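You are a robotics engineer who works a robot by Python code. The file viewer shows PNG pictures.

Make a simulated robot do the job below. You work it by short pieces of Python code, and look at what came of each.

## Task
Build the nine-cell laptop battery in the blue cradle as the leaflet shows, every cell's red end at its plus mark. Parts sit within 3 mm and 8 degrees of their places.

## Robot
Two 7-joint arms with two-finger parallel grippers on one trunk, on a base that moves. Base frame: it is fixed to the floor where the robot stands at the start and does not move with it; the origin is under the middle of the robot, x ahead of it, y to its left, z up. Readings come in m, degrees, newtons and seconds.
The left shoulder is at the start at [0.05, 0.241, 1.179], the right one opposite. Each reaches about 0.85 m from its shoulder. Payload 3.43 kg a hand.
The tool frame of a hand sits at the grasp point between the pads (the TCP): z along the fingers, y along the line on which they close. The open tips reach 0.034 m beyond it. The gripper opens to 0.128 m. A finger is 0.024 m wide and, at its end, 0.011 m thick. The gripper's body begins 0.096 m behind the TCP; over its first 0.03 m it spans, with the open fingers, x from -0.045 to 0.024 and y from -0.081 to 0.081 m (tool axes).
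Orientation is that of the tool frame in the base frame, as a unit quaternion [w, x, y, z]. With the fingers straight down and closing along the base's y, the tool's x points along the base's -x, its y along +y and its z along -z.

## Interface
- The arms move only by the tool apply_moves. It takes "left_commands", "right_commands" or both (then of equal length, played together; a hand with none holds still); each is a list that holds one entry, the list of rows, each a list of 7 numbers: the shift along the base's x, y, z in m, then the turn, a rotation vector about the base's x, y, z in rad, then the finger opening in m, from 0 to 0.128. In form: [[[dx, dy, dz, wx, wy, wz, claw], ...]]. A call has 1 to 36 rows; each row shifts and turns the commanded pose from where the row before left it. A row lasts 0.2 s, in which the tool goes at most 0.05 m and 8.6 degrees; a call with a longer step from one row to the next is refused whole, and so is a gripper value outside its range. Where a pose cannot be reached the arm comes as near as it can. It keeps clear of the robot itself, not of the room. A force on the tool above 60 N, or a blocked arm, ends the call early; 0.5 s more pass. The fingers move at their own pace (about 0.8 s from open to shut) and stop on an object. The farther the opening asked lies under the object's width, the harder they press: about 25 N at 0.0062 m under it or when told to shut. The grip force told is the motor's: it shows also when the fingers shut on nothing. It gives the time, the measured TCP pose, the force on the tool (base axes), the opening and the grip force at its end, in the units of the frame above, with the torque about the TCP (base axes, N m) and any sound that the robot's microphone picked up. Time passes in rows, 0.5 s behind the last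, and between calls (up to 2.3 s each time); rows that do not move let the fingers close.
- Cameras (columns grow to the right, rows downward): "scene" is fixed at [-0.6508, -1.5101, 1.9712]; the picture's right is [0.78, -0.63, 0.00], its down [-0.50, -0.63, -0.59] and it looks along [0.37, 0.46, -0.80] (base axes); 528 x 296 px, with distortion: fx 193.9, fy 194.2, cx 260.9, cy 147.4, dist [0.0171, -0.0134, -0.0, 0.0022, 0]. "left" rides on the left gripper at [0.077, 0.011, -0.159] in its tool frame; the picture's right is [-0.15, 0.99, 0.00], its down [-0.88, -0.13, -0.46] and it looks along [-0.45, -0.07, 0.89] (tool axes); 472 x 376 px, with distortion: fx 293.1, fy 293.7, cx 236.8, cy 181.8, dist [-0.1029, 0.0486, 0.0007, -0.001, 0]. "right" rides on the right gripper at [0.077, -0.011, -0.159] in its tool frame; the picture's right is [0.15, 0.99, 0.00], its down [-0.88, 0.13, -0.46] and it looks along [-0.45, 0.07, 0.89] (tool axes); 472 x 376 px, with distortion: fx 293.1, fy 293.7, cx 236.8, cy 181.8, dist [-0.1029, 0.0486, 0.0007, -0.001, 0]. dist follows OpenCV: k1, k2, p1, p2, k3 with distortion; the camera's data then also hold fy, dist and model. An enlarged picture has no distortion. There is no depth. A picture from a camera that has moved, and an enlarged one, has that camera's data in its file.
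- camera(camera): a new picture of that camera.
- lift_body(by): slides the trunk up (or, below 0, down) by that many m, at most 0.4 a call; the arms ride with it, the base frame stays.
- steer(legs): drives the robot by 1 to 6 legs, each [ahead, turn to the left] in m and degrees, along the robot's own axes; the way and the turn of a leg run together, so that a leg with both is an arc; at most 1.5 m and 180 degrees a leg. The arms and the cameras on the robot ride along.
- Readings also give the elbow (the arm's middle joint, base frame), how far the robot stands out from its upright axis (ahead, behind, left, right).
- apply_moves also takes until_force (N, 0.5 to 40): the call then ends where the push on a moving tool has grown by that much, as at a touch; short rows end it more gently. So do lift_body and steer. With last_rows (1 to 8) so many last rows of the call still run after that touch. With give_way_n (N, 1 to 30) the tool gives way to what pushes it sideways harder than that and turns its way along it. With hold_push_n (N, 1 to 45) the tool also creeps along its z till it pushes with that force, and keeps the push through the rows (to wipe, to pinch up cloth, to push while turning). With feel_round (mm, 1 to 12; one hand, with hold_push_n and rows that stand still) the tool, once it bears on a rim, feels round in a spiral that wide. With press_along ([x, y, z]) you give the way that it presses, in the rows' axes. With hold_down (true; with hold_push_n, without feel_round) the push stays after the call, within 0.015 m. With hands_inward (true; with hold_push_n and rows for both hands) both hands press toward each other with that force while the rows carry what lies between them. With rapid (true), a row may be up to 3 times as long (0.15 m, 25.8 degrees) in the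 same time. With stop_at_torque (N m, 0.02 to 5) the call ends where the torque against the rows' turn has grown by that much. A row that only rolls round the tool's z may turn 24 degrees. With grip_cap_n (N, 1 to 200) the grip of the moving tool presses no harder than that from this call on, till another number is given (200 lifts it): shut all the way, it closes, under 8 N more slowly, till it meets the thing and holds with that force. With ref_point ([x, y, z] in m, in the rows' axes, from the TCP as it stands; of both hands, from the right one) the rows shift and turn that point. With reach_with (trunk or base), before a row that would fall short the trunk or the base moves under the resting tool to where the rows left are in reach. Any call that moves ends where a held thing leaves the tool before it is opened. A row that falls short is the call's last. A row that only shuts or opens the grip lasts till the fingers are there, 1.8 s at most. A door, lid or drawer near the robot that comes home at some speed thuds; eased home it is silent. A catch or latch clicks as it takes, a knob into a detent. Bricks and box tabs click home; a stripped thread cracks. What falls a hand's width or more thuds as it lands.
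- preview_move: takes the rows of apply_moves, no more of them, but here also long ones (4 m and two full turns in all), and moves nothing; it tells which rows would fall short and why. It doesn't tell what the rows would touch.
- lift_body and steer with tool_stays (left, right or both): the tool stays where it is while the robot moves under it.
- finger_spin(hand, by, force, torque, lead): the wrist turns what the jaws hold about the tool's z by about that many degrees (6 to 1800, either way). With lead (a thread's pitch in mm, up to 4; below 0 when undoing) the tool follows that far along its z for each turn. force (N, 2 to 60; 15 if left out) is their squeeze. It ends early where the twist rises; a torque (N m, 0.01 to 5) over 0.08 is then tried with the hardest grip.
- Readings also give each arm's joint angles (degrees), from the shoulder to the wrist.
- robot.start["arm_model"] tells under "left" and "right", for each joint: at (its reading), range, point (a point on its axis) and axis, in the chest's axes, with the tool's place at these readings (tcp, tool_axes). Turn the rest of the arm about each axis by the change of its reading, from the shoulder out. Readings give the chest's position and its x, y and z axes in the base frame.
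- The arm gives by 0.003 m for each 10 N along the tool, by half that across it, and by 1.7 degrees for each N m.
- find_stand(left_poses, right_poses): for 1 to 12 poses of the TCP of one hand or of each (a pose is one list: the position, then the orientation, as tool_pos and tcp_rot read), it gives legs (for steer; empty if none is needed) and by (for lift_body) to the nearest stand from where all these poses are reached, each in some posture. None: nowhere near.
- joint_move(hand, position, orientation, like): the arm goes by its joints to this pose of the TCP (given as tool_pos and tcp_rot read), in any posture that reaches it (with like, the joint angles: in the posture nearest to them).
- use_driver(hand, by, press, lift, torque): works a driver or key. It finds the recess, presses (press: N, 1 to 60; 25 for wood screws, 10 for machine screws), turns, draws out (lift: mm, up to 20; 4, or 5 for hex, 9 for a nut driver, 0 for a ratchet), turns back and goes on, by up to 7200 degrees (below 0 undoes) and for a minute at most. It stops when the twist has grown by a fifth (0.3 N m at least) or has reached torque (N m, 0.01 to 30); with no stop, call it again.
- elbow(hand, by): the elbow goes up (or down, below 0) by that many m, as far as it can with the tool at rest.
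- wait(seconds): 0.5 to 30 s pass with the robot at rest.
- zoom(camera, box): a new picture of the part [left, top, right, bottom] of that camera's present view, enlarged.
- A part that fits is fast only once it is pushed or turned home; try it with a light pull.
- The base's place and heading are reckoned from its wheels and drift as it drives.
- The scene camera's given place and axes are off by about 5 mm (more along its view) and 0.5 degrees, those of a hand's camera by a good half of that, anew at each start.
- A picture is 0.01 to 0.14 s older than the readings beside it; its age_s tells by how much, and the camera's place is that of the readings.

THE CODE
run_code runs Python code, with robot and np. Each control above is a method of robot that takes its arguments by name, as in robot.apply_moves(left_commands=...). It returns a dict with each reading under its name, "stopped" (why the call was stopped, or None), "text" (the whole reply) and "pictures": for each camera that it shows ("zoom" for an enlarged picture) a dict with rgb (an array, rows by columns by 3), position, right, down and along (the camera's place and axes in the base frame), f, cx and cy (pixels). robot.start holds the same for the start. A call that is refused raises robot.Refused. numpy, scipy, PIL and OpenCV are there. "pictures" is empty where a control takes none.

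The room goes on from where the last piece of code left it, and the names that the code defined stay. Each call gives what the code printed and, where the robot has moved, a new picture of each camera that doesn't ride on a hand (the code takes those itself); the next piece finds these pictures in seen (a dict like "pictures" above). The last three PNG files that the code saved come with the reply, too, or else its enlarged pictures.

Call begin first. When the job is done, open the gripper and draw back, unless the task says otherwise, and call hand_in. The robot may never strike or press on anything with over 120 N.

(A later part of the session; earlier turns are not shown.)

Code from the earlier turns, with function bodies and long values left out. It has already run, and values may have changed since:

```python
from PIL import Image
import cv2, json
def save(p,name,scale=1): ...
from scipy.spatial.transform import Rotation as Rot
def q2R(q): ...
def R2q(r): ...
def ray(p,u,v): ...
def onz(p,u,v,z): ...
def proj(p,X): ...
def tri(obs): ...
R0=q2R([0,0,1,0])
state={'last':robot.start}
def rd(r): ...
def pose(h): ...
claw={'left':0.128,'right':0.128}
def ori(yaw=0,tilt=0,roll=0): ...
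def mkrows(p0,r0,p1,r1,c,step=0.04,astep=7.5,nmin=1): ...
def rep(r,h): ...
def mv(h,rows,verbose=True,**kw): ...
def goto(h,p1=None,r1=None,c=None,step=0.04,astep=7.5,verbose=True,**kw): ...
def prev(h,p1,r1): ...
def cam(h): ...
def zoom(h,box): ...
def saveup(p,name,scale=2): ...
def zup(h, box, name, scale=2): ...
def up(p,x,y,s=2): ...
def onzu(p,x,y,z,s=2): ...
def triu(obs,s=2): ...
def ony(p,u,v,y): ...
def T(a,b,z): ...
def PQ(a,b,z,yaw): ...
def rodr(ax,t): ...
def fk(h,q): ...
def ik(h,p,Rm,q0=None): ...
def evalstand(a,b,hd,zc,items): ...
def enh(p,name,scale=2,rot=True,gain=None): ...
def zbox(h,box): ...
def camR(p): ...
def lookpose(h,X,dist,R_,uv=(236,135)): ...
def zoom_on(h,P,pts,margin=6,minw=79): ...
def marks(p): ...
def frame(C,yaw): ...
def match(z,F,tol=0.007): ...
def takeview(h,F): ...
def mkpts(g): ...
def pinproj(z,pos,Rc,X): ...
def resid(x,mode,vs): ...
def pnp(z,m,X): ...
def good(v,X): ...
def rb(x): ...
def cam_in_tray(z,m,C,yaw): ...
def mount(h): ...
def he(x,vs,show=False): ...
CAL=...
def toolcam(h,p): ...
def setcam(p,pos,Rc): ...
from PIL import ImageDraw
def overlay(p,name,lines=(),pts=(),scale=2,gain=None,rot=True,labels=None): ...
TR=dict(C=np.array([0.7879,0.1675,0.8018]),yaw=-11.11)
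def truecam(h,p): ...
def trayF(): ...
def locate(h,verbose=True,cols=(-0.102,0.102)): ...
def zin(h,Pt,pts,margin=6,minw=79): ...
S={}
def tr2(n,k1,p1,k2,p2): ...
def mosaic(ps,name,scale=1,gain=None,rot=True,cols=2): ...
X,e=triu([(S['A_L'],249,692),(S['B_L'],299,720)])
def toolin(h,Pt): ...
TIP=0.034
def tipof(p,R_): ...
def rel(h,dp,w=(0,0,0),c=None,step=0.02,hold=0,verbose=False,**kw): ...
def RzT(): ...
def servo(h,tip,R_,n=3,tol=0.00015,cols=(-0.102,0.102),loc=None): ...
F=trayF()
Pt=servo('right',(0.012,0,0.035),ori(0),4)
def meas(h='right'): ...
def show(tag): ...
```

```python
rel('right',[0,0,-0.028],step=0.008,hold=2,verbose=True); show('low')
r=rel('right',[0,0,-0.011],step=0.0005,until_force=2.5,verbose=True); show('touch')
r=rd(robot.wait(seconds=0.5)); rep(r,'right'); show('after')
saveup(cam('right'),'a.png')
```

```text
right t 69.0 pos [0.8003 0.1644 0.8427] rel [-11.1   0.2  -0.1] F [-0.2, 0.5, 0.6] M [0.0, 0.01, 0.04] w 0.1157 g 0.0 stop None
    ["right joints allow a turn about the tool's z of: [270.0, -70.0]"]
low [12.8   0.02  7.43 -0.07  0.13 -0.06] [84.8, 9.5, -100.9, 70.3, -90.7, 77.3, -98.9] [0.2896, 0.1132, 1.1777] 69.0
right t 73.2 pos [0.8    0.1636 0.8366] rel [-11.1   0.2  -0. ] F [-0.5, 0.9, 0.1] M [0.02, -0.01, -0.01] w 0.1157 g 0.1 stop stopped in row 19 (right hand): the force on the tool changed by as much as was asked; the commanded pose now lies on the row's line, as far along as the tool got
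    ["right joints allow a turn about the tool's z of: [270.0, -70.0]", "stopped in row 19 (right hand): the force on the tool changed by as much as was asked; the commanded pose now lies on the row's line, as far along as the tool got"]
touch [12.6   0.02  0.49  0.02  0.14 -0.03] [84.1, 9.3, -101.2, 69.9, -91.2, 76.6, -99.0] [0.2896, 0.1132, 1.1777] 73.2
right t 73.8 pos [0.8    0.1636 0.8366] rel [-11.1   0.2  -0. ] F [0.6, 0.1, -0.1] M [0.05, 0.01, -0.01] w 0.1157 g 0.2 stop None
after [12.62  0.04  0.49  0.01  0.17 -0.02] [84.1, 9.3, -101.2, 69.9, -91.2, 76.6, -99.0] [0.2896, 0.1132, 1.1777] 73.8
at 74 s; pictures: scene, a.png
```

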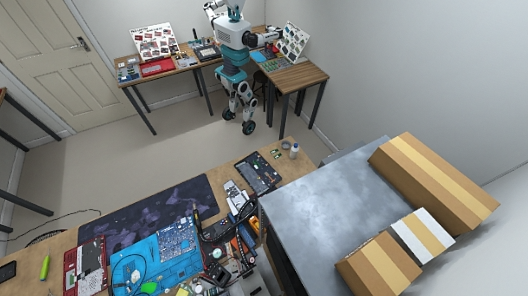

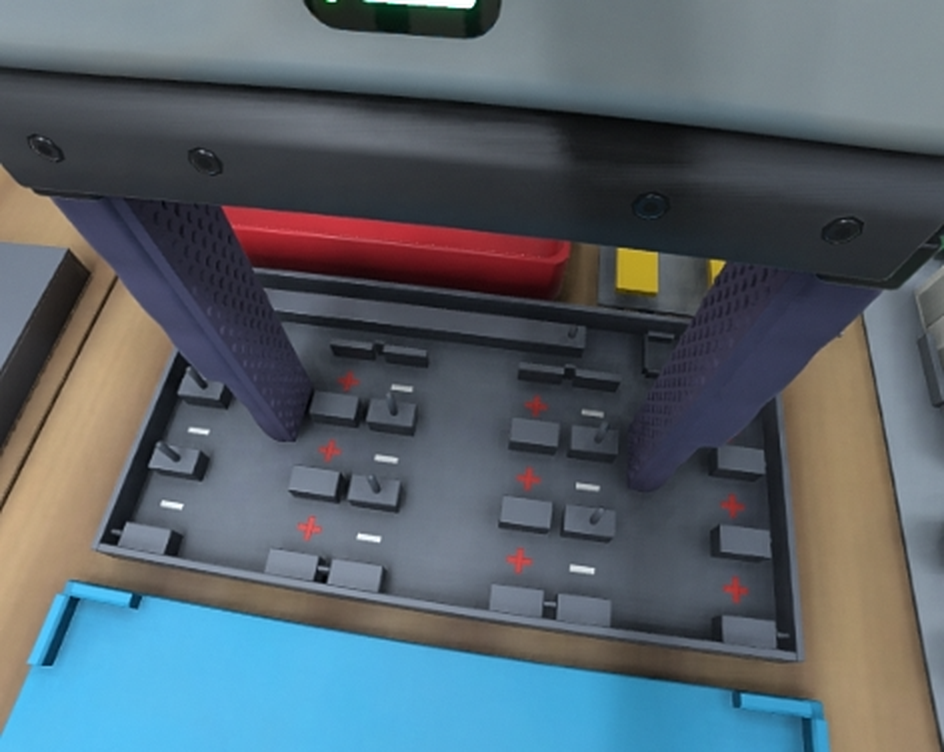

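```python
rel('right',[0,0,0.001],hold=1)
r=mv('right',[[0,0,0,0,0,0,0.110]]*2+[[0,0,0,0,0,0,0.095]]*5,grip_cap_n=20)
g0=show('gripped')
r=rel('right',[0,0,0.006],step=0.002,hold=2,verbose=True); g1=show('lift 6')
saveup(cam('right'),'a.png')
```

```text
right t 76.4 pos [0.8009 0.1655 0.8367] rel [-11.1   0.2  -0.1] F [-0.8, -0.4, 0.0] M [-0.03, 0.0, 0.01] w 0.1067 g 19.7 stop None
    ["right joints allow a turn about the tool's z of: [270.0, -70.0]"]
gripped [12.55  0.24  1.6  -0.05  0.15 -0.04] [84.2, 9.3, -101.2, 69.9, -91.1, 76.8, -98.9] [0.2897, 0.1132, 1.1777] 76.4
right t 77.5 pos [0.8003 0.1645 0.8426] rel [-11.1   0.2  -0.1] F [0.6, -0.4, -0.4] M [-0.04, -0.03, 0.0] w 0.1067 g 19.4 stop None
    ["right joints allow a turn about the tool's z of: [270.0, -70.0]"]
lift 6 [12.52  0.18  1.6  -0.05  0.14 -0.04] [84.7, 9.4, -100.9, 70.3, -90.8, 77.2, -98.8] [0.2897, 0.1132, 1.1777] 77.5
at 78 s; pictures: scene, a.png
```

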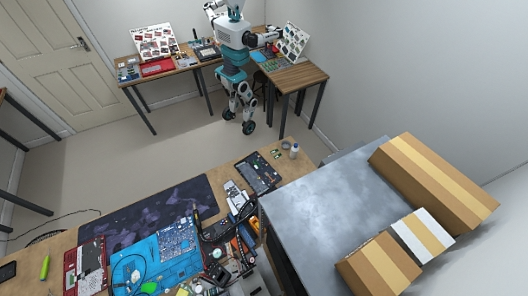

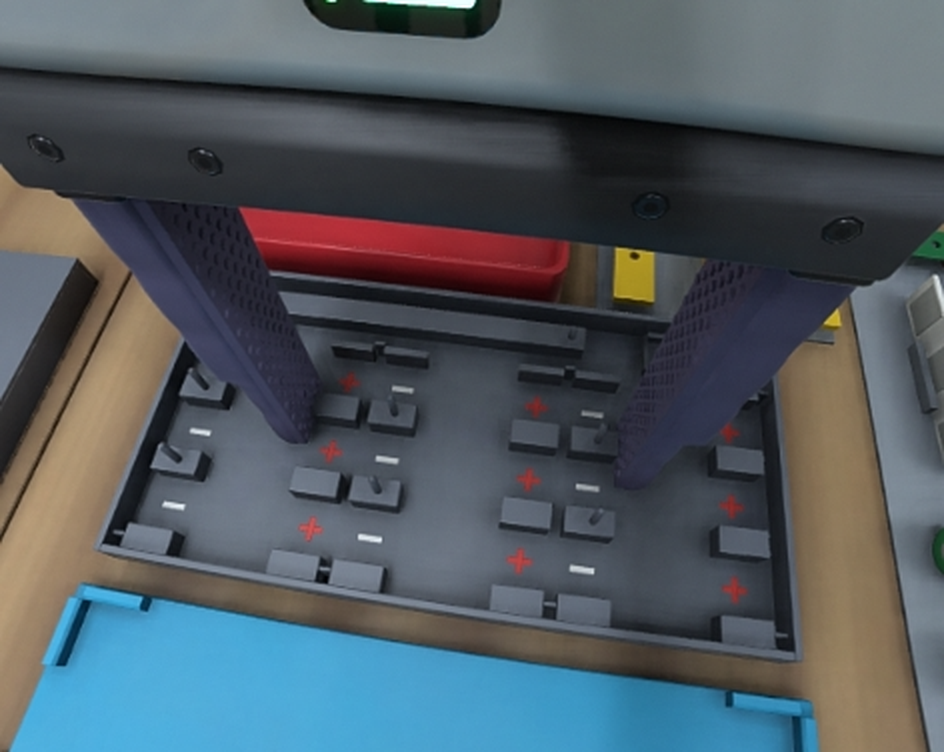

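```python
rel('right',[0,0,0.024],step=0.008)
rel('right',RzT().apply([-0.1298,0,0]),step=0.015)
rel('right',[0,0,-0.013],step=0.004,hold=3,verbose=True)
TR0=dict(TR)
TR=dict(C=frame(TR0['C'],TR0['yaw'])(-0.1298,0,0.017),yaw=TR0['yaw'])
Pt=locate('right'); print(tipof(*toolin('right',Pt))*1000)
def cradle_lines(dz,da=0,db=0):
    out=[]
    for sa,a in ((1,-0.0492+da),(-1,0.0671+da)):
        for sb in (1,-1):
            b=0.1111*sb+db
            out.append([(a+sa*0.02,b,dz),(a,b,dz),(a,b-sb*0.02,dz)])
            out.append(([(a+sa*0.02,b+sb*0.004,dz+0.0055),(a,b+sb*0.004,dz+0.0055)],(255,0,0)))
            out.append(([(a-sa*0.004,b,dz+0.0055),(a-sa*0.004,b-sb*0.02,dz+0.0055)],(255,0,0)))
    return out
zs=[zin('right',Pt,[(a,b,-0.005)],2,minw=90) for a,b in ((-0.045,0.105),(-0.045,-0.105))]
overlay(zs[0],'a.png',cradle_lines(-0.0115)); overlay(zs[1],'b.png',cradle_lines(-0.0115)); overlay(Pt,'c.png',cradle_lines(-0.0115))
```

```text
right t 82.1 pos [0.6738 0.1901 0.8544] rel [-11.1   0.2  -0.1] F [-1.0, -0.3, -1.3] M [-0.02, -0.01, 0.03] w 0.1067 g 19.7 stop None
    ["right joints allow a turn about the tool's z of: [260.0, -90.0]"]
marks 13 0.045
[12.557   0.1645  1.6418]
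at 82 s; pictures: scene, a.png, b.png, c.png
```

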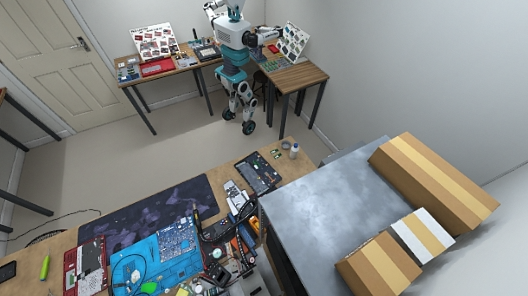

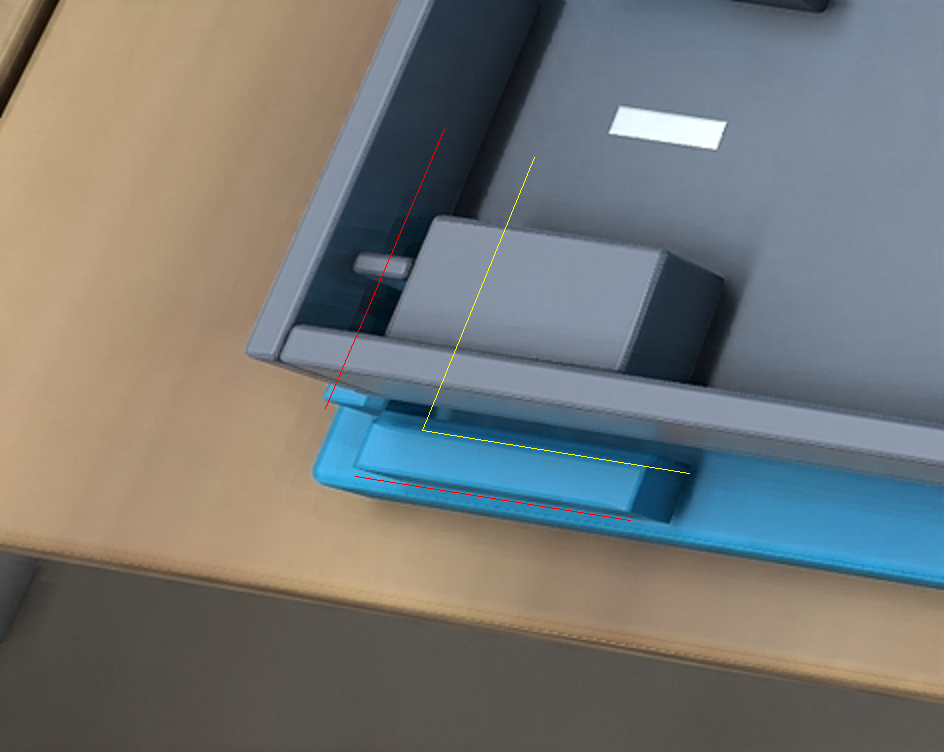

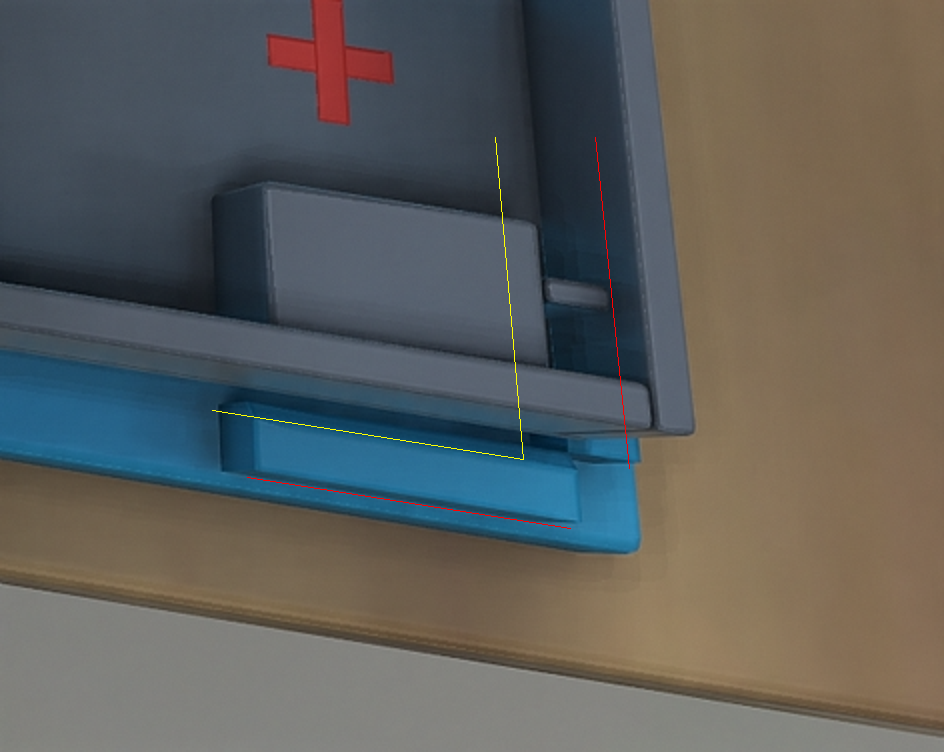

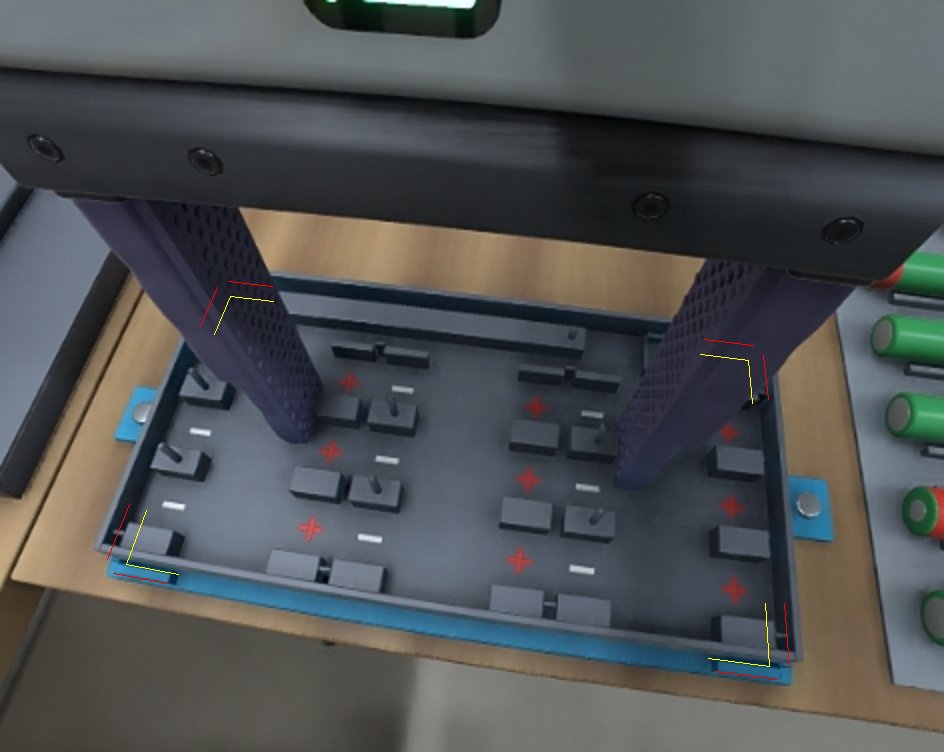

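```python
rel('right',RzT().apply([0.0005,-0.0003,0]),hold=1)
r=rel('right',[0,0,-0.012],step=0.0005,until_force=3,verbose=True)
r=rd(robot.wait(seconds=0.5)); rep(r,'right')
TR=dict(C=frame(TR0['C'],TR0['yaw'])(-0.1298,0,0.008),yaw=TR0['yaw'])
Pt=locate('right'); print(tipof(*toolin('right',Pt))*1000)
zs=[zin('right',Pt,[(a,b,-0.005)],2,minw=90) for a,b in ((-0.045,0.105),(-0.045,-0.105))]
overlay(zs[0],'a.png',cradle_lines(-0.0025)); overlay(zs[1],'b.png',cradle_lines(-0.0025))
```

```text
right t 87.1 pos [0.6732 0.1896 0.8454] rel [-11.1   0.2  -0.1] F [0.5, -0.4, 0.1] M [0.03, 0.11, 0.06] w 0.1067 g 20.1 stop stopped in row 20 (right hand): the force on the tool changed by as much as was asked; the commanded pose now lies on the row's line, as far along as the tool got
    ["right joints allow a turn about the tool's z of: [260.0, -100.0]", 'heard: snap', "stopped in row 20 (right hand): the force on the tool changed by as much as was asked; the commanded pose now lies on the row's line, as far along as the tool got"]
right t 87.6 pos [0.6732 0.1896 0.8454] rel [-11.1   0.2  -0.1] F [1.5, 2.0, -0.2] M [-0.02, 0.02, 0.07] w 0.1067 g 19.6 stop None
marks 13 0.048
[12.5308  0.1501  1.6401]
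at 88 s; pictures: scene, a.png, b.png
```

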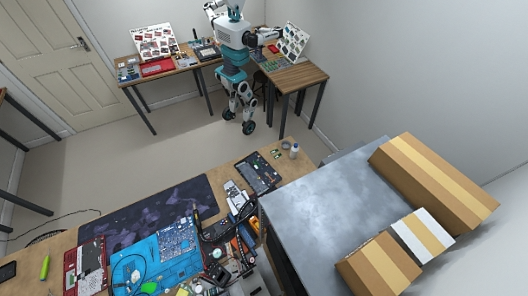

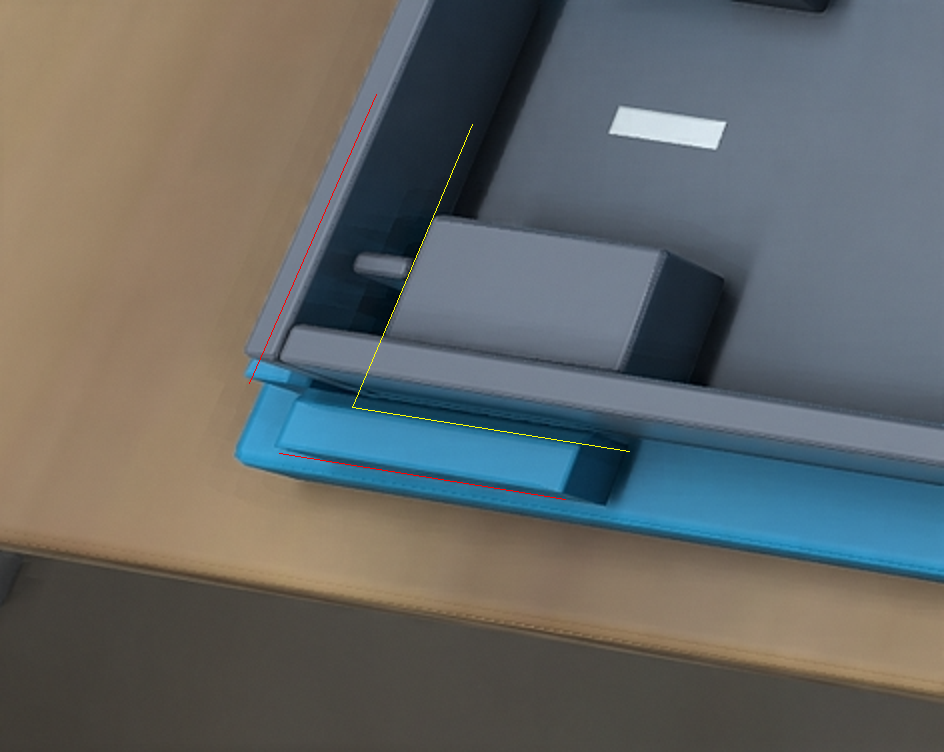

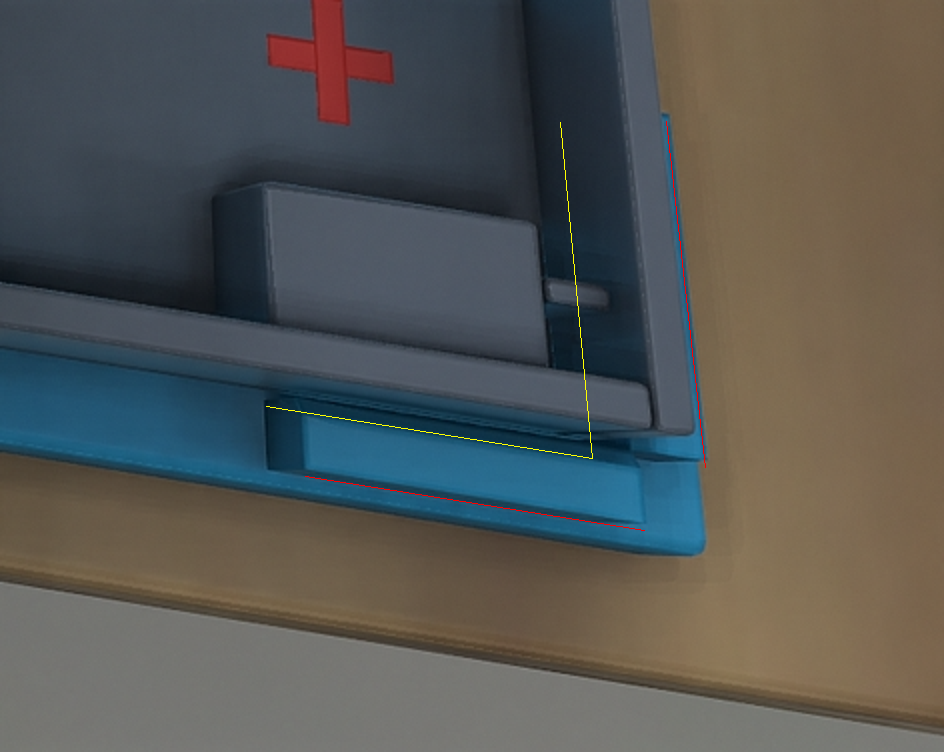

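```python
r=rel('right',[0,0,-0.003],step=0.0004,until_force=6,verbose=True)
r=mv('right',[[0,0,0,0,0,0,0.116]]*4)
r=rel('right',[0,0,0.05],step=0.012,hold=2,verbose=True)
def tray_from_view(h,Pt,P):
    "tray pose in the base frame from one view: by camera data and by tool reading"
    p,Rr=toolin(h,Pt); out=[]
    Pc=truecam(h,P); pc,Rc=toolin(h,Pc)
    for pp,RR in ((pc,Rc),pose(h)):
        yaw=(RR*Rr.inv()).as_euler('ZYX',degrees=True)
        out.append(np.r_[pp-Rot.from_euler('z',TR['yaw'],degrees=True).apply(p),yaw])
    return out
est=[]
for a,b,z_,yaw,tilt in [(0.0,0,0.10,0,0),(0.02,0.02,0.12,-30,-5),(0.0,0.0,0.13,-90,-5),(0.0,-0.02,0.11,-45,0),(0.02,-0.02,0.11,15,-8),(0,0,0.10,0,0)]:
    goto('right',trayF()(a,b,z_),ori(TR['yaw']+yaw,tilt),c=0.128,verbose=False); rel('right',[0,0,0],hold=1)
    Pt=locate('right'); est+=tray_from_view('right',Pt,cam('right'))
est=np.array(est); print(est.mean(0),est.std(0),TR)
saveup(Pt,'a.png')
```

```text
right t 89.7 pos [0.6732 0.1896 0.8454] rel [-11.1   0.2  -0.1] F [-0.2, 0.5, 0.1] M [0.04, -0.07, 0.01] w 0.1067 g 20.0 stop stopped in row 8 (right hand): the force on the tool changed by as much as was asked; the commanded pose now lies on the row's line, as far along as the tool got
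    ["right joints allow a turn about the tool's z of: [250.0, -90.0]", "stopped in row 8 (right hand): the force on the tool changed by as much as was asked; the commanded pose now lies on the row's line, as far along as the tool got"]
right t 91.1 pos [0.6733 0.1903 0.8458] rel [-11.1   0.2  -0.1] F [-0.7, 0.5, 0.2] M [-0.02, -0.03, -0.03] w 0.1158 g 0.0 stop None
    ["right joints allow a turn about the tool's z of: [250.0, -90.0]"]
right t 92.6 pos [0.6743 0.1885 0.8956] rel [-11.1   0.2  -0.1] F [0.1, 0.8, 0.6] M [0.01, -0.02, 0.02] w 0.1158 g 0.0 stop None
    ["right joints allow a turn about the tool's z of: [240.0, -90.0]"]
marks 16 0.041
marks 17 0.03
marks 18 0.034
marks 18 0.041
marks 16 0.032
marks 16 0.046
[  0.6605   0.1919   0.8099 -11.1208   0.0577   0.0352] [0.001  0.0005 0.0004 0.0412 0.0529 0.0541] {'C': array([0.6605, 0.1925, 0.8098]), 'yaw': -11.11}
at 105 s; pictures: scene, a.png
```

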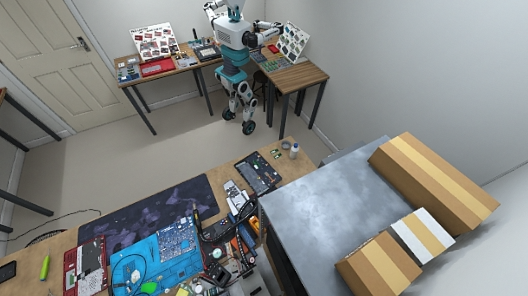

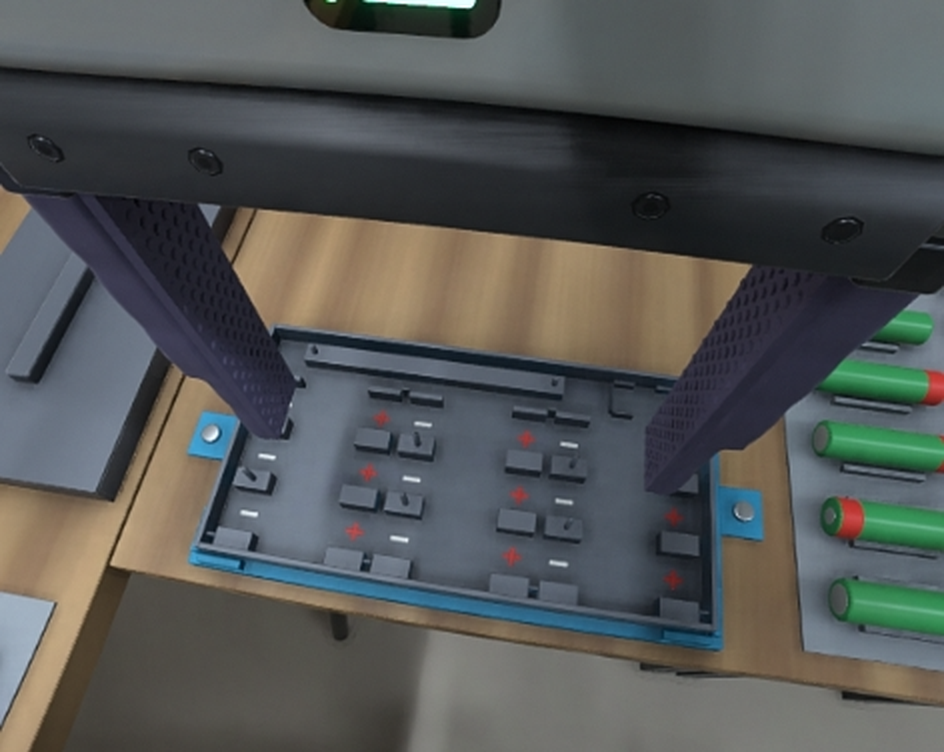

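```python
TR=dict(C=np.array([0.6605,0.1919,0.8099]),yaw=-11.12)
def toW(p): return RzT().inv().apply(np.array(p)-TR['C'])
def fromW(p): return TR['C']+RzT().apply(p)
def wcam(h):
    "picture with its camera in the tray frame, from both pose readings"
    P=cam(h); pc,Rc=toolin(h,truecam(h,P)); p0,r0=pose(h)
    p=(pc+p0)/2; Rm=Rot.concatenate([Rc,r0]).mean()
    p=toW(p); Rm=RzT().inv()*Rm; c=CAL[h]
    return setcam(P,p+Rm.apply(c['t']),Rm.as_matrix()@c['R'])
def gow(h,tip,R_,c=None,step=0.04,hold=2,verbose=False,**kw):
    "tip and R_ in the tray frame"
    p=fromW(np.array(tip)-R_.apply([0,0,TIP])); Rb=RzT()*R_
    p0,r0=pose(h); c=claw[h] if c is None else c
    rows=mkrows(p0,r0,p,Rb,c,step)+[[0]*6+[c]]*hold
    while rows:
        r=mv(h,rows[:36],verbose,**kw); rows=rows[36:]
        if r['stopped'] or 'out of reach' in r['text'] or 'heard' in r['text']:
            print('!!',r['stopped'],[l for l in r['text'].split('\n') if 'reach' in l or 'heard' in l])
            if r['stopped']: break
    return r
def look(h,X,dist,yaw=0,tilt=0,uv=(236,135),roll=0):
    R_=ori(yaw,tilt,roll); p=lookpose(h,X,dist,R_,uv)
    gow(h,tipof(p,R_),R_); return wcam(h)
print(toW([0.7975,-0.1384,0.805]),toW([0.8686,-0.1029,0.805]),toW([0.8814,0.0566,0.805]))
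PC=np.array([0.2,-0.245,0])
box4=[PC+[a,b,0] for a in (-0.05,0.05) for b in (-0.065,0.065)]
Pt=look('right',PC,0.30,0,-5); S['P1']=Pt; S['P1z']=zin('right',Pt,box4); enh(S['P1z'],'a.png',gain=(0,255))
Pt=look('right',PC,0.30,-70,10); S['P2']=Pt; S['P2z']=zin('right',Pt,box4); enh(S['P2z'],'b.png',gain=(0,255))
```

```text
[ 0.1981 -0.2977 -0.0049] [ 0.261  -0.2491 -0.0049] [ 0.2428 -0.0902 -0.0049]
at 110 s; pictures: scene, a.png, b.png
```

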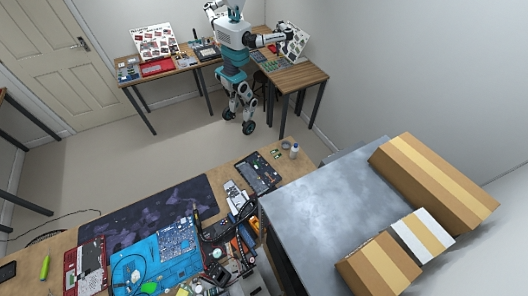

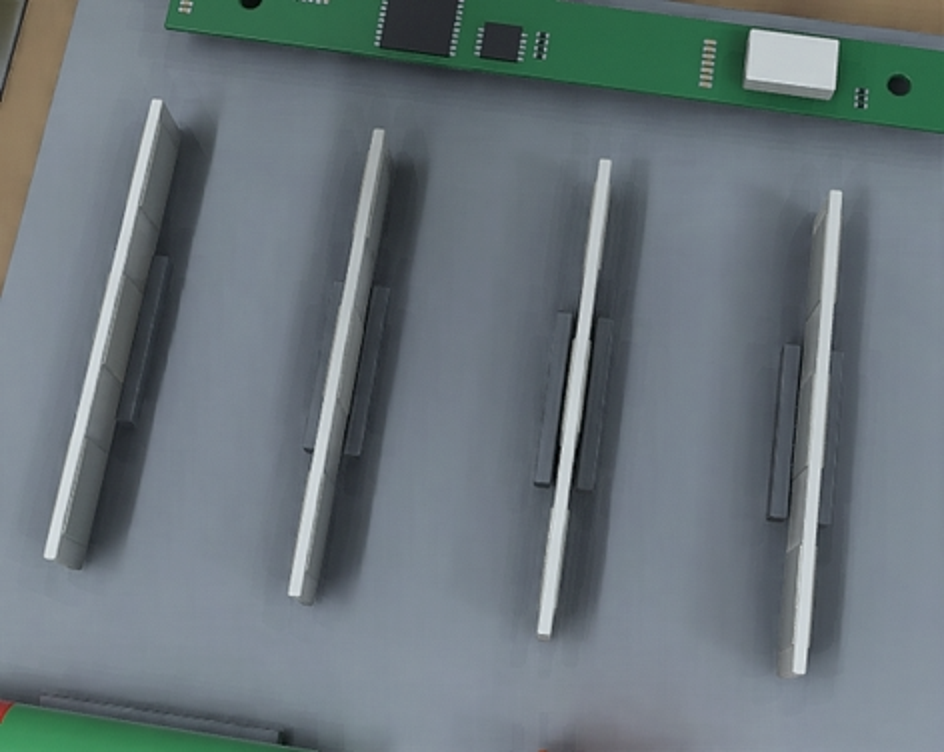

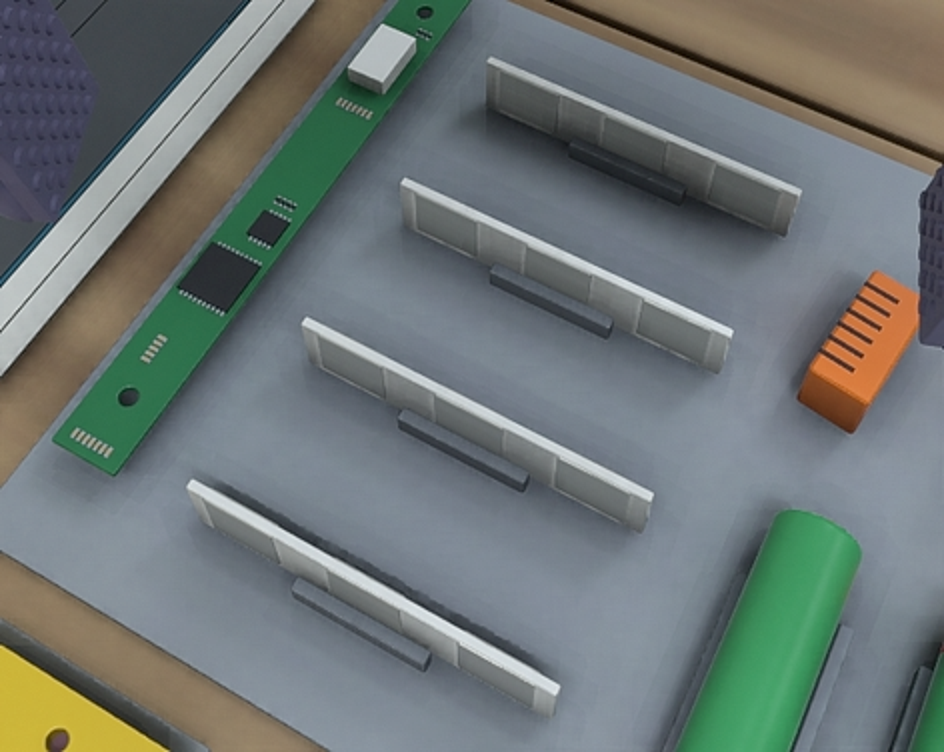

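```python
PLT=[]
for f1,n1,f2,n2 in [((157,100),(51,558),(190,482),(557,690)),((378,130),(294,595),(305,320),(653,495)),((605,161),(544,635),(404,181),(732,334)),((836,192),(799,672),(490,60),(800,191))]:
    A=tr2('far','P1z',f1,'P2z',f2); B=tr2('near','P1z',n1,'P2z',n2); PLT.append((A,B)); print('  len',np.linalg.norm(A-B)*1000,'yaw',np.degrees(np.arctan2(*(A-B)[[1,0]])),'mid',(A+B)/2*1000)
tr2('bottom near','P1z',(74,568),'P2z',(550,715))
tr2('bottom near','P1z',(306,603),'P2z',(645,530))
tr2('holder top','P1z',(309,452),'P2z',(526,482))
tr2('pcb hole R','P1z',(899,85),'P2z',(425,12))
tr2('pcb corner','P1z',(165,28),'P2z',(116,475))
```

```text
far [ 233.3 -180.5    8.3] 0.5
near [ 153.7 -180.6    7.4] 0.5
  len 79.53799761056943 yaw 0.02721114282107954 mid [ 193.5075 -180.5403    7.8455]
far [ 233.  -220.4    8.7] 0.5
near [ 153.5 -220.6    9.1] 0.6
  len 79.51051891318244 yaw 0.14604246011295466 mid [ 193.2741 -220.5385    8.8995]
far [ 233.  -260.6    8.3] 0.6
near [ 153.4 -260.6    8.1] 0.6
  len 79.61469003399776 yaw 0.017304442876622167 mid [ 193.1894 -260.6308    8.1791]
far [ 233.  -300.8    8.2] 0.7
near [ 153.6 -300.6    9.1] 0.6
  len 79.37412621873561 yaw -0.1904114788863523 mid [ 193.2689 -300.7046    8.6398]
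bottom near [ 154.  -180.1   -9.5] 0.4
bottom near [ 153.5 -220.4   -8.8] 0.9
holder top [ 178.4 -216.7   -5.7] 0.4
pcb hole R [ 257.6 -311.8    1. ] 0.6
pcb corner [ 250.3 -176.6    0.3] 0.6
at 110 s; pictures: none, as the robot has not moved
```

```python
Pt=look('right',np.array([0.15,0.0,0]),0.33,0,0)
hw=state['last']['right_gripper_width']/2
Pq=toolcam('right',Pt)
for s,n in ((1,'a.png'),(-1,'b.png')):
    z=zin('right',Pq,[(x,s*(hw+y),zz) for x in (-0.012,0.012) for y in (0,0.018) for zz in (0.0,0.034)],4)
    overlay(z,n,lines=[[(0.012,s*hw,-0.02),(0.012,s*hw,0.034),(-0.012,s*hw,0.034),(-0.012,s*hw,-0.02)],[(0.012,s*hw,0.034),(0.012,s*(hw+0.011),0.034),(0.012,s*(hw+0.011),0.02)]],gain=(0,130))
```

```text
at 112 s; pictures: scene, a.png, b.png
```

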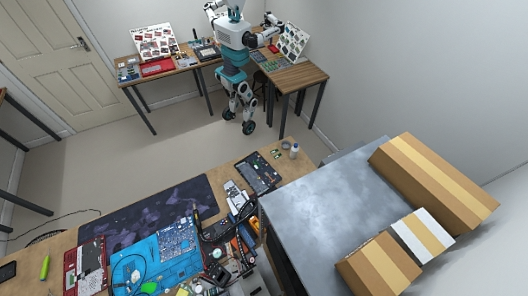

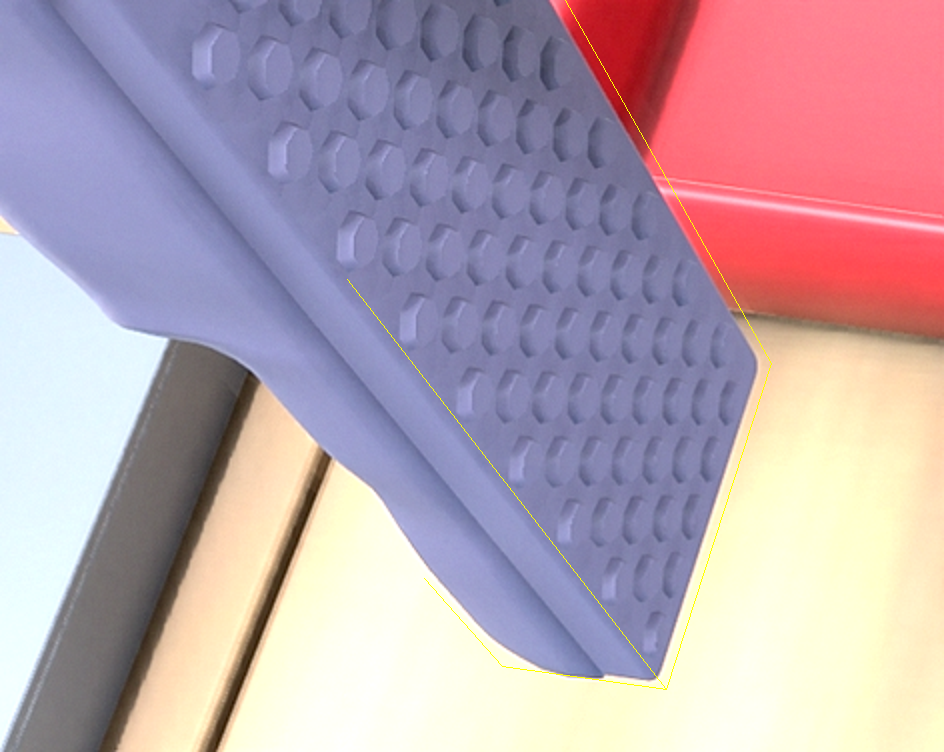

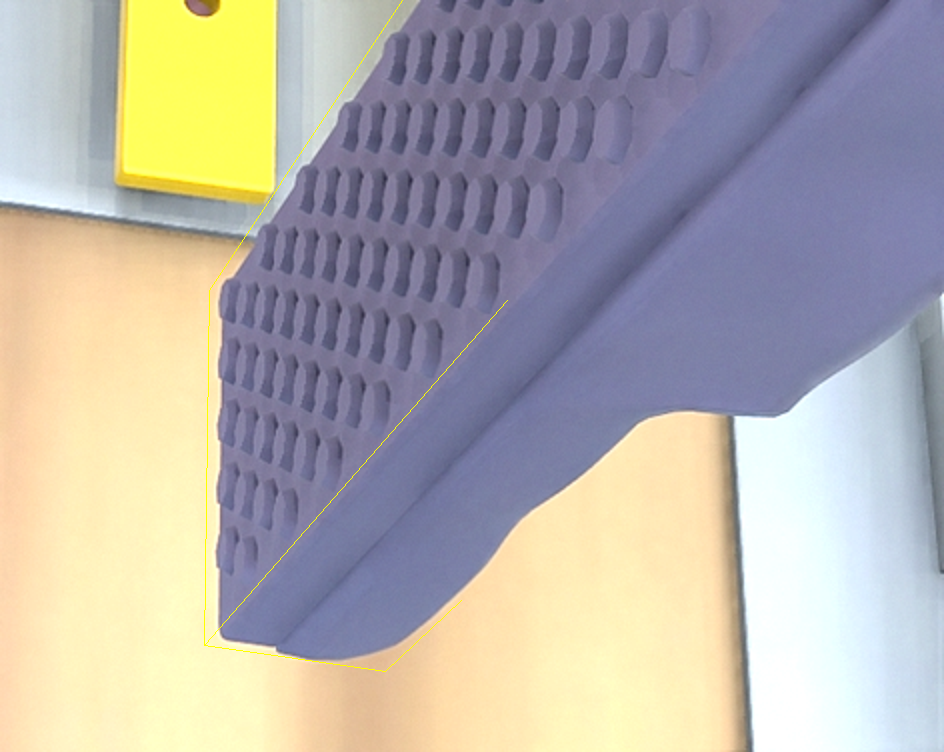

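```python
def ortho(p,c,half,z,res=0.0001):
    "resample on the plane z; rows: +a up, columns: +b to the left"
    ha,hb=half
    aa=c[0]+np.arange(ha,-ha-1e-9,-res); bb=c[1]+np.arange(hb,-hb-1e-9,-res)
    A,B=np.meshgrid(aa,bb,indexing='ij')
    X=np.stack([A.ravel(),B.ravel(),np.full(A.size,z)],1)
    uv=proj(p,X) if 'dist' in p else pinproj(p,np.array(p['position']),camR(p),X)
    m=uv.reshape(A.shape+(2,)).astype(np.float32)
    return cv2.remap(np.asarray(p['rgb']),m[...,0],m[...,1],cv2.INTER_CUBIC),aa,bb
def showortho(o,name,grid=0.005,lines=(),gain=None,circles=()):
    img,aa,bb=o; a=img.astype(float)
    if gain: a=np.clip((a-gain[0])/(gain[1]-gain[0]),0,1)**0.85*255
    im=Image.fromarray(a.astype(np.uint8)); d=ImageDraw.Draw(im); res=aa[0]-aa[1]
    px=lambda a,b:((bb[0]-b)/res,(aa[0]-a)/res)
    for g in np.arange(np.ceil(aa[-1]/grid),np.floor(aa[0]/grid)+1)*grid:
        y=px(g,0)[1]; d.line([(0,y),(8,y)],fill=(255,255,0)); d.text((10,y-5),'%.0f'%(g*1000),fill=(255,255,0))
    for g in np.arange(np.ceil(bb[-1]/grid),np.floor(bb[0]/grid)+1)*grid:
        x=px(0,g)[0]; d.line([(x,0),(x,8)],fill=(255,255,0)); d.text((x-8,10),'%.0f'%(g*1000),fill=(255,255,0))
    for ln in lines: d.line([px(*q[:2]) for q in ln],fill=(255,0,255))
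    for (ca,cb,rr) in circles:
        x,y=px(ca,cb); d.ellipse([x-rr/res,y-rr/res,x+rr/res,y+rr/res],outline=(255,0,255))
    if name: im.save(name)
    return im
def hcam(h,p):
    "camera in the hand frame H: origin at the fingertips, axes like the tray's when the hand points down with yaw 0"
    c=CAL[h]; M=R0.as_matrix()
    return setcam(p,M@(c['t']-np.array([0,0,TIP])),M@c['R'])
PB=[-0.1805,-0.2205,-0.2606,-0.3007]; PA_=0.1933
gow('right',(PA_+0.0295,PB[0],0.05),ori(0),c=0.016)
gow('right',(PA_+0.0295,PB[0],0.0135),ori(0),step=0.012)
Pw=wcam('right'); print(tipof(*toolin('right',Pw)))
Ph=hcam('right',Pw)
z=zin('right',Ph,[(-0.072,0,-0.005),(-0.008,0,-0.005)],4)
overlay(z,'a.png',lines=[[(-0.0693,0,-0.005),(0.0103,0,-0.005)]])
showortho(ortho(z,(-0.04,0),(0.036,0.02),-0.005),'b.png')
```

```text
[ 0.2221 -0.1801  0.0112]
at 116 s; pictures: scene, a.png, b.png
```

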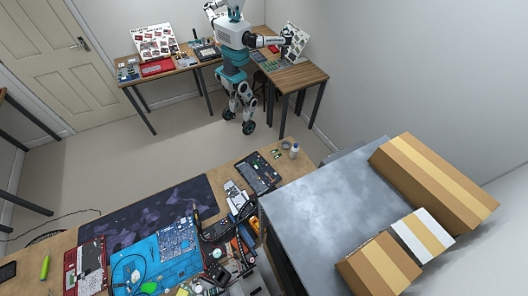

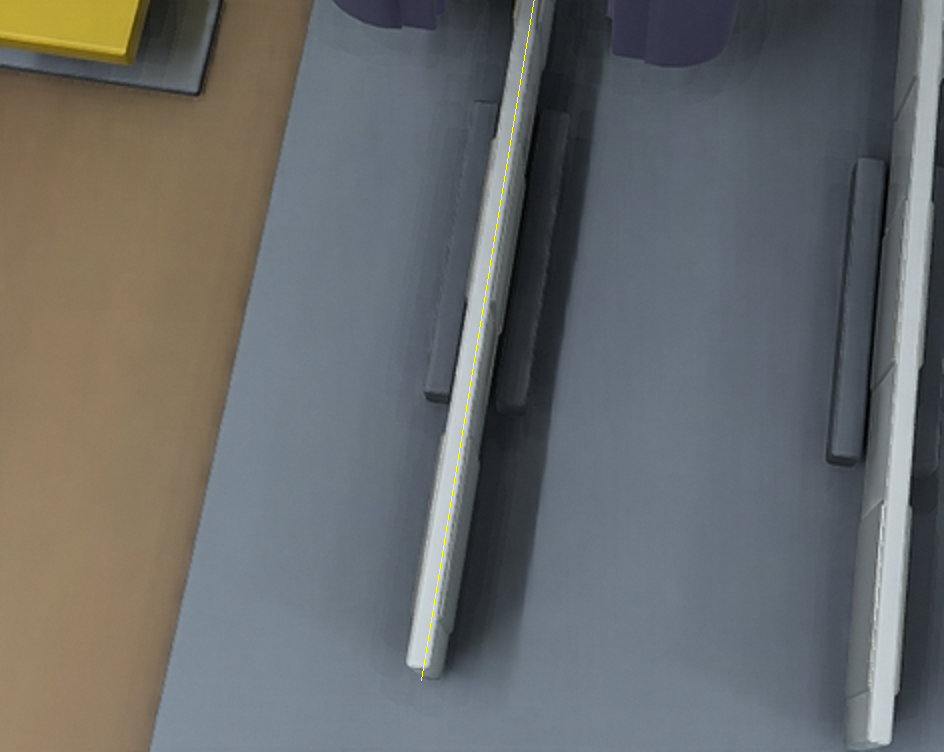

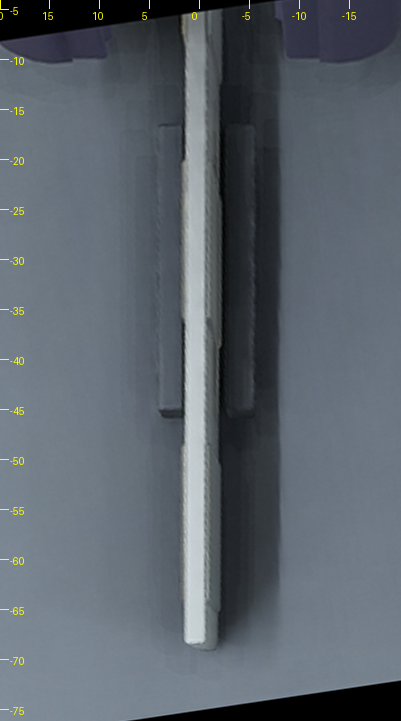

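```python
CM={}
def cm_reset(h):
    p,R_=pose(h); CM[h]=dict(p=p,R=R_,n=1.0)
def cm_update(h,p,R_):
    c=CM[h]; c['n']=min(c['n']+1,12); g=1/c['n']
    if np.linalg.norm(p-c['p'])>0.005: print('   (commanded pose off by',((p-c['p'])*1000).round(1),')'); g=1;c['n']=1
    c['p']=c['p']+g*(p-c['p']); c['R']=Rot.from_rotvec(g*(R_*c['R'].inv()).as_rotvec())*c['R']
LOG=[]
def mv(h,rows,verbose=True,**kw):
    rows=[[float(x) for x in row] for row in rows]
    r=rd(robot.apply_moves(**{h+'_commands':[rows]},**kw))
    claw[h]=rows[-1][6]
    extra=[l for l in r['text'].split('\n') if not any(l.startswith(k) for k in ['time','left_','right_','trunk travel','robot x','stands out','chest','right joints allow','left joints allow','stopped in'])]
    if r['stopped'] or 'out of reach' in r['text'] or any(k in kw for k in ('hold_push_n','give_way_n','ref_point')): cm_reset(h)
    else:
        c=CM[h]
        for row in rows: c['p']=c['p']+row[:3]; c['R']=Rot.from_rotvec(row[3:6])*c['R']
        if len(rows)>=2 and not np.any(np.array(rows)[-2:,:6]) and np.linalg.norm(r[h+'_wrist_force'])<2.5: cm_update(h,*pose(h))
    if verbose or r['stopped']: rep(r,h)
    if extra: print('   >>',extra); LOG.append((r['time'],extra))
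    return r
def rep(r,h):
    p,R_=np.array(r[h+'_tool_pos']),q2R(r[h+'_tcp_rot'])
    print(h,'t',r['time'],'tipW',(toW(tipof(p,R_))*1000).round(1),'ypr',(RzT().inv()*R_*R0.inv()).as_euler('ZYX',degrees=True).round(1),'F_W',RzT().inv().apply(r[h+'_wrist_force']).round(1),'M',RzT().inv().apply(r[h+'_moment']).round(2),'w',r[h+'_gripper_width'],'g',r[h+'_finger_force'],'STOP '+r['stopped'][:95] if r['stopped'] else '')
def gow(h,tip,R_,c=None,step=0.04,hold=2,verbose=False,astep=7.5,**kw):
    p=fromW(np.array(tip)-R_.apply([0,0,TIP])); Rb=RzT()*R_
    c=claw[h] if c is None else c
    rows=mkrows(CM[h]['p'],CM[h]['R'],p,Rb,c,step,astep)+[[0]*6+[c]]*hold
    while rows:
        r=mv(h,rows[:36],verbose,**kw); rows=rows[36:]
        if r['stopped']: break
    return r
def relw(h,d,w=(0,0,0),**kw):
    "shift in mm and turn in degrees about the fingertips, tray axes"
    Rw=Rot.from_rotvec(RzT().apply(np.radians(np.array(w,float)))); v=CM[h]['R'].apply([0,0,TIP])
    return rel(h,RzT().apply(np.array(d,float)/1000)+v-Rw.apply(v),Rw.as_rotvec(),**kw)
def cmtip(h): return toW(tipof(CM[h]['p'],CM[h]['R']))
def wcam(h):
    P=cam(h); pc,Rc=toolin(h,truecam(h,P)); p0,r0=pose(h)
    if np.linalg.norm(state['last'][h+'_wrist_force'])<2.5 and state.get('upd'+h)!=state['last']['time']:
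        cm_update(h,pc,Rc); state['upd'+h]=state['last']['time']
    p=(pc+p0+CM[h]['p'])/3; Rm=Rot.concatenate([Rc,r0]).mean()
    p=toW(p); Rm=RzT().inv()*Rm; c=CAL[h]
    return setcam(P,p+Rm.apply(c['t']),Rm.as_matrix()@c['R'])
def grip(h,c,n=4,**kw): return mv(h,[[0]*6+[c]]*n,**kw)
cm_reset('right');cm_reset('left')
for dz in (4,4,-4):
    relw('right',(0,0,dz),hold=2,verbose=True); Pw=wcam('right'); print(cmtip('right')*1000)
a0=cmtip('right')
gow('right',(a0[0]+0.001,a0[1]+0.0004,0.0035),ori(0),step=0.003,verbose=True)
Pw=wcam('right'); print(cmtip('right')*1000)
Ph=hcam('right',Pw); z=zin('right',Ph,[(-0.072,0,0.005),(-0.008,0,0.005)],4)
i1=showortho(ortho(z,(-0.04,0),(0.036,0.02),0.005),None)
grip('right',0.006,3); grip('right',0.0,4,grip_cap_n=20)
z=zin('right',Ph,[(-0.072,0,0.005),(-0.008,0,0.005)],4)
i2=showortho(ortho(z,(-0.04,0),(0.036,0.02),0.005),None)
def side(ims,name):
    W=sum(i.width for i in ims);H=max(i.height for i in ims); M=Image.new('RGB',(W,H)); x=0
    for i in ims: M.paste(i,(x,0)); x+=i.width
    M.save(name)
side([i1,i2],'a.png')
```

```text
right t 116.8 tipW [ 222.9 -180.2   15.8] ypr [-0.   0.3 -0. ] F_W [-0.1 -0.   0.3] M [-0.01 -0.    0.  ] w 0.0159 g 0.0 
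[ 222.2376 -179.9062   15.5812]
right t 117.5 tipW [ 224.2 -178.1   19. ] ypr [-0.   0.3 -0. ] F_W [0.7 0.6 0.2] M [-0.01  0.02 -0.02] w 0.0159 g 0.1 
[ 222.8481 -179.218    19.114 ]
right t 118.2 tipW [ 222.8 -178.2   14.9] ypr [-0.   0.2 -0. ] F_W [ 0.2 -0.8  0.3] M [ 0.01 -0.03  0.05] w 0.0159 g 0.1 
[ 222.9243 -178.9992   15.1685]
right t 119.5 tipW [ 224.6 -179.2    4.2] ypr [-0.4 -0.2 -0.1] F_W [ 0.6 -0.4  0.4] M [-0.02 -0.01  0.  ] w 0.0159 g 0.1 
[ 223.9688 -178.5821    3.508 ]
right t 120.7 tipW [ 224.5 -179.4    4.1] ypr [-0.5 -0.4  0.2] F_W [ 0.6  0.2 -0.7] M [ 0.   -0.01 -0.04] w 0.0075 g 0.1 
right t 121.9 tipW [ 224.7 -179.7    4.2] ypr [-0.4 -0.5 -0.1] F_W [-1.2 -2.2  0.4] M [-0.1   0.01  0.06] w 0.002 g 25.0
at 122 s; pictures: scene, a.png
```

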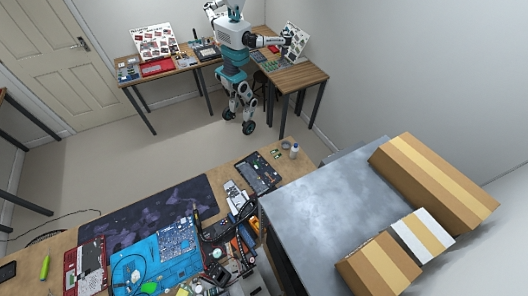

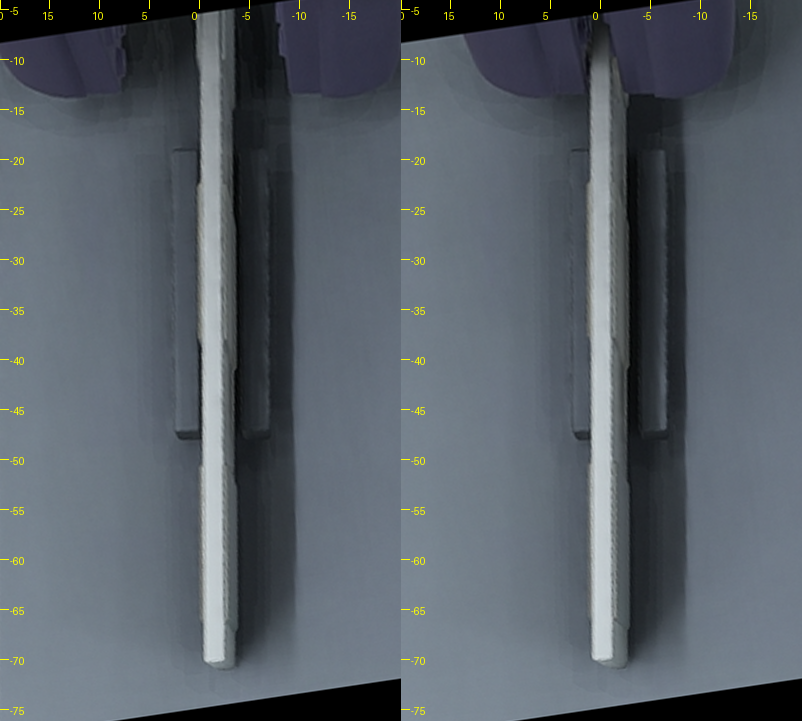

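```python
relw('right',(0,-0.5,12),step=0.003); relw('right',(0,0,45),step=0.015,hold=2,verbose=True)
Pw=wcam('right'); Ph=hcam('right',Pw)
SLOT=[0.10575,0.03525,-0.03525,-0.10575]
gow('right',(0.030,SLOT[0],0.06),ori(0),step=0.03)
z=zin('right',Ph,[(-0.072,0,0.005),(-0.008,0,0.005)],4)
i1=showortho(ortho(z,(-0.04,0),(0.036,0.02),0.0045),None)
gow('right',(0.030,SLOT[0],0.030),ori(0),step=0.01,verbose=True)
Pt=locate('right'); p,Rr=toolin('right',Pt); print(tipof(p,Rr)*1000,(Rr*R0.inv()).as_rotvec(degrees=True),cmtip('right')*1000,state['last']['right_joint angles'])
z=zin('right',Pt,[(-0.05,SLOT[0],0.009),(0.02,SLOT[0],0.009)],4)
i2=showortho(ortho(z,(-0.015,SLOT[0]),(0.036,0.02),0.009),None)
side([i1,i2],'a.png'); saveup(Pt,'b.png')
```

```text
right t 124.5 tipW [ 223.4 -178.5   61. ] ypr [-0.5 -0.4  0.2] F_W [-0.5  0.   0.1] M [ 0.02 -0.04 -0.02] w 0.002 g 25.0 
right t 128.6 tipW [ 28.  105.2  27.9] ypr [ 0.1 -0.2  0.1] F_W [ 0.2 -1.5 -0.4] M [ 0.01 -0.01 -0.02] w 0.002 g 24.8 
marks 11 0.037
[ 28.6679 105.321   28.5214] [ 0.2924 -0.1384  0.0452] [ 29.8311 105.7063  29.825 ] [84.1, -9.0, -96.3, 66.8, -93.5, 82.7, -83.9]
at 129 s; pictures: scene, a.png, b.png
```

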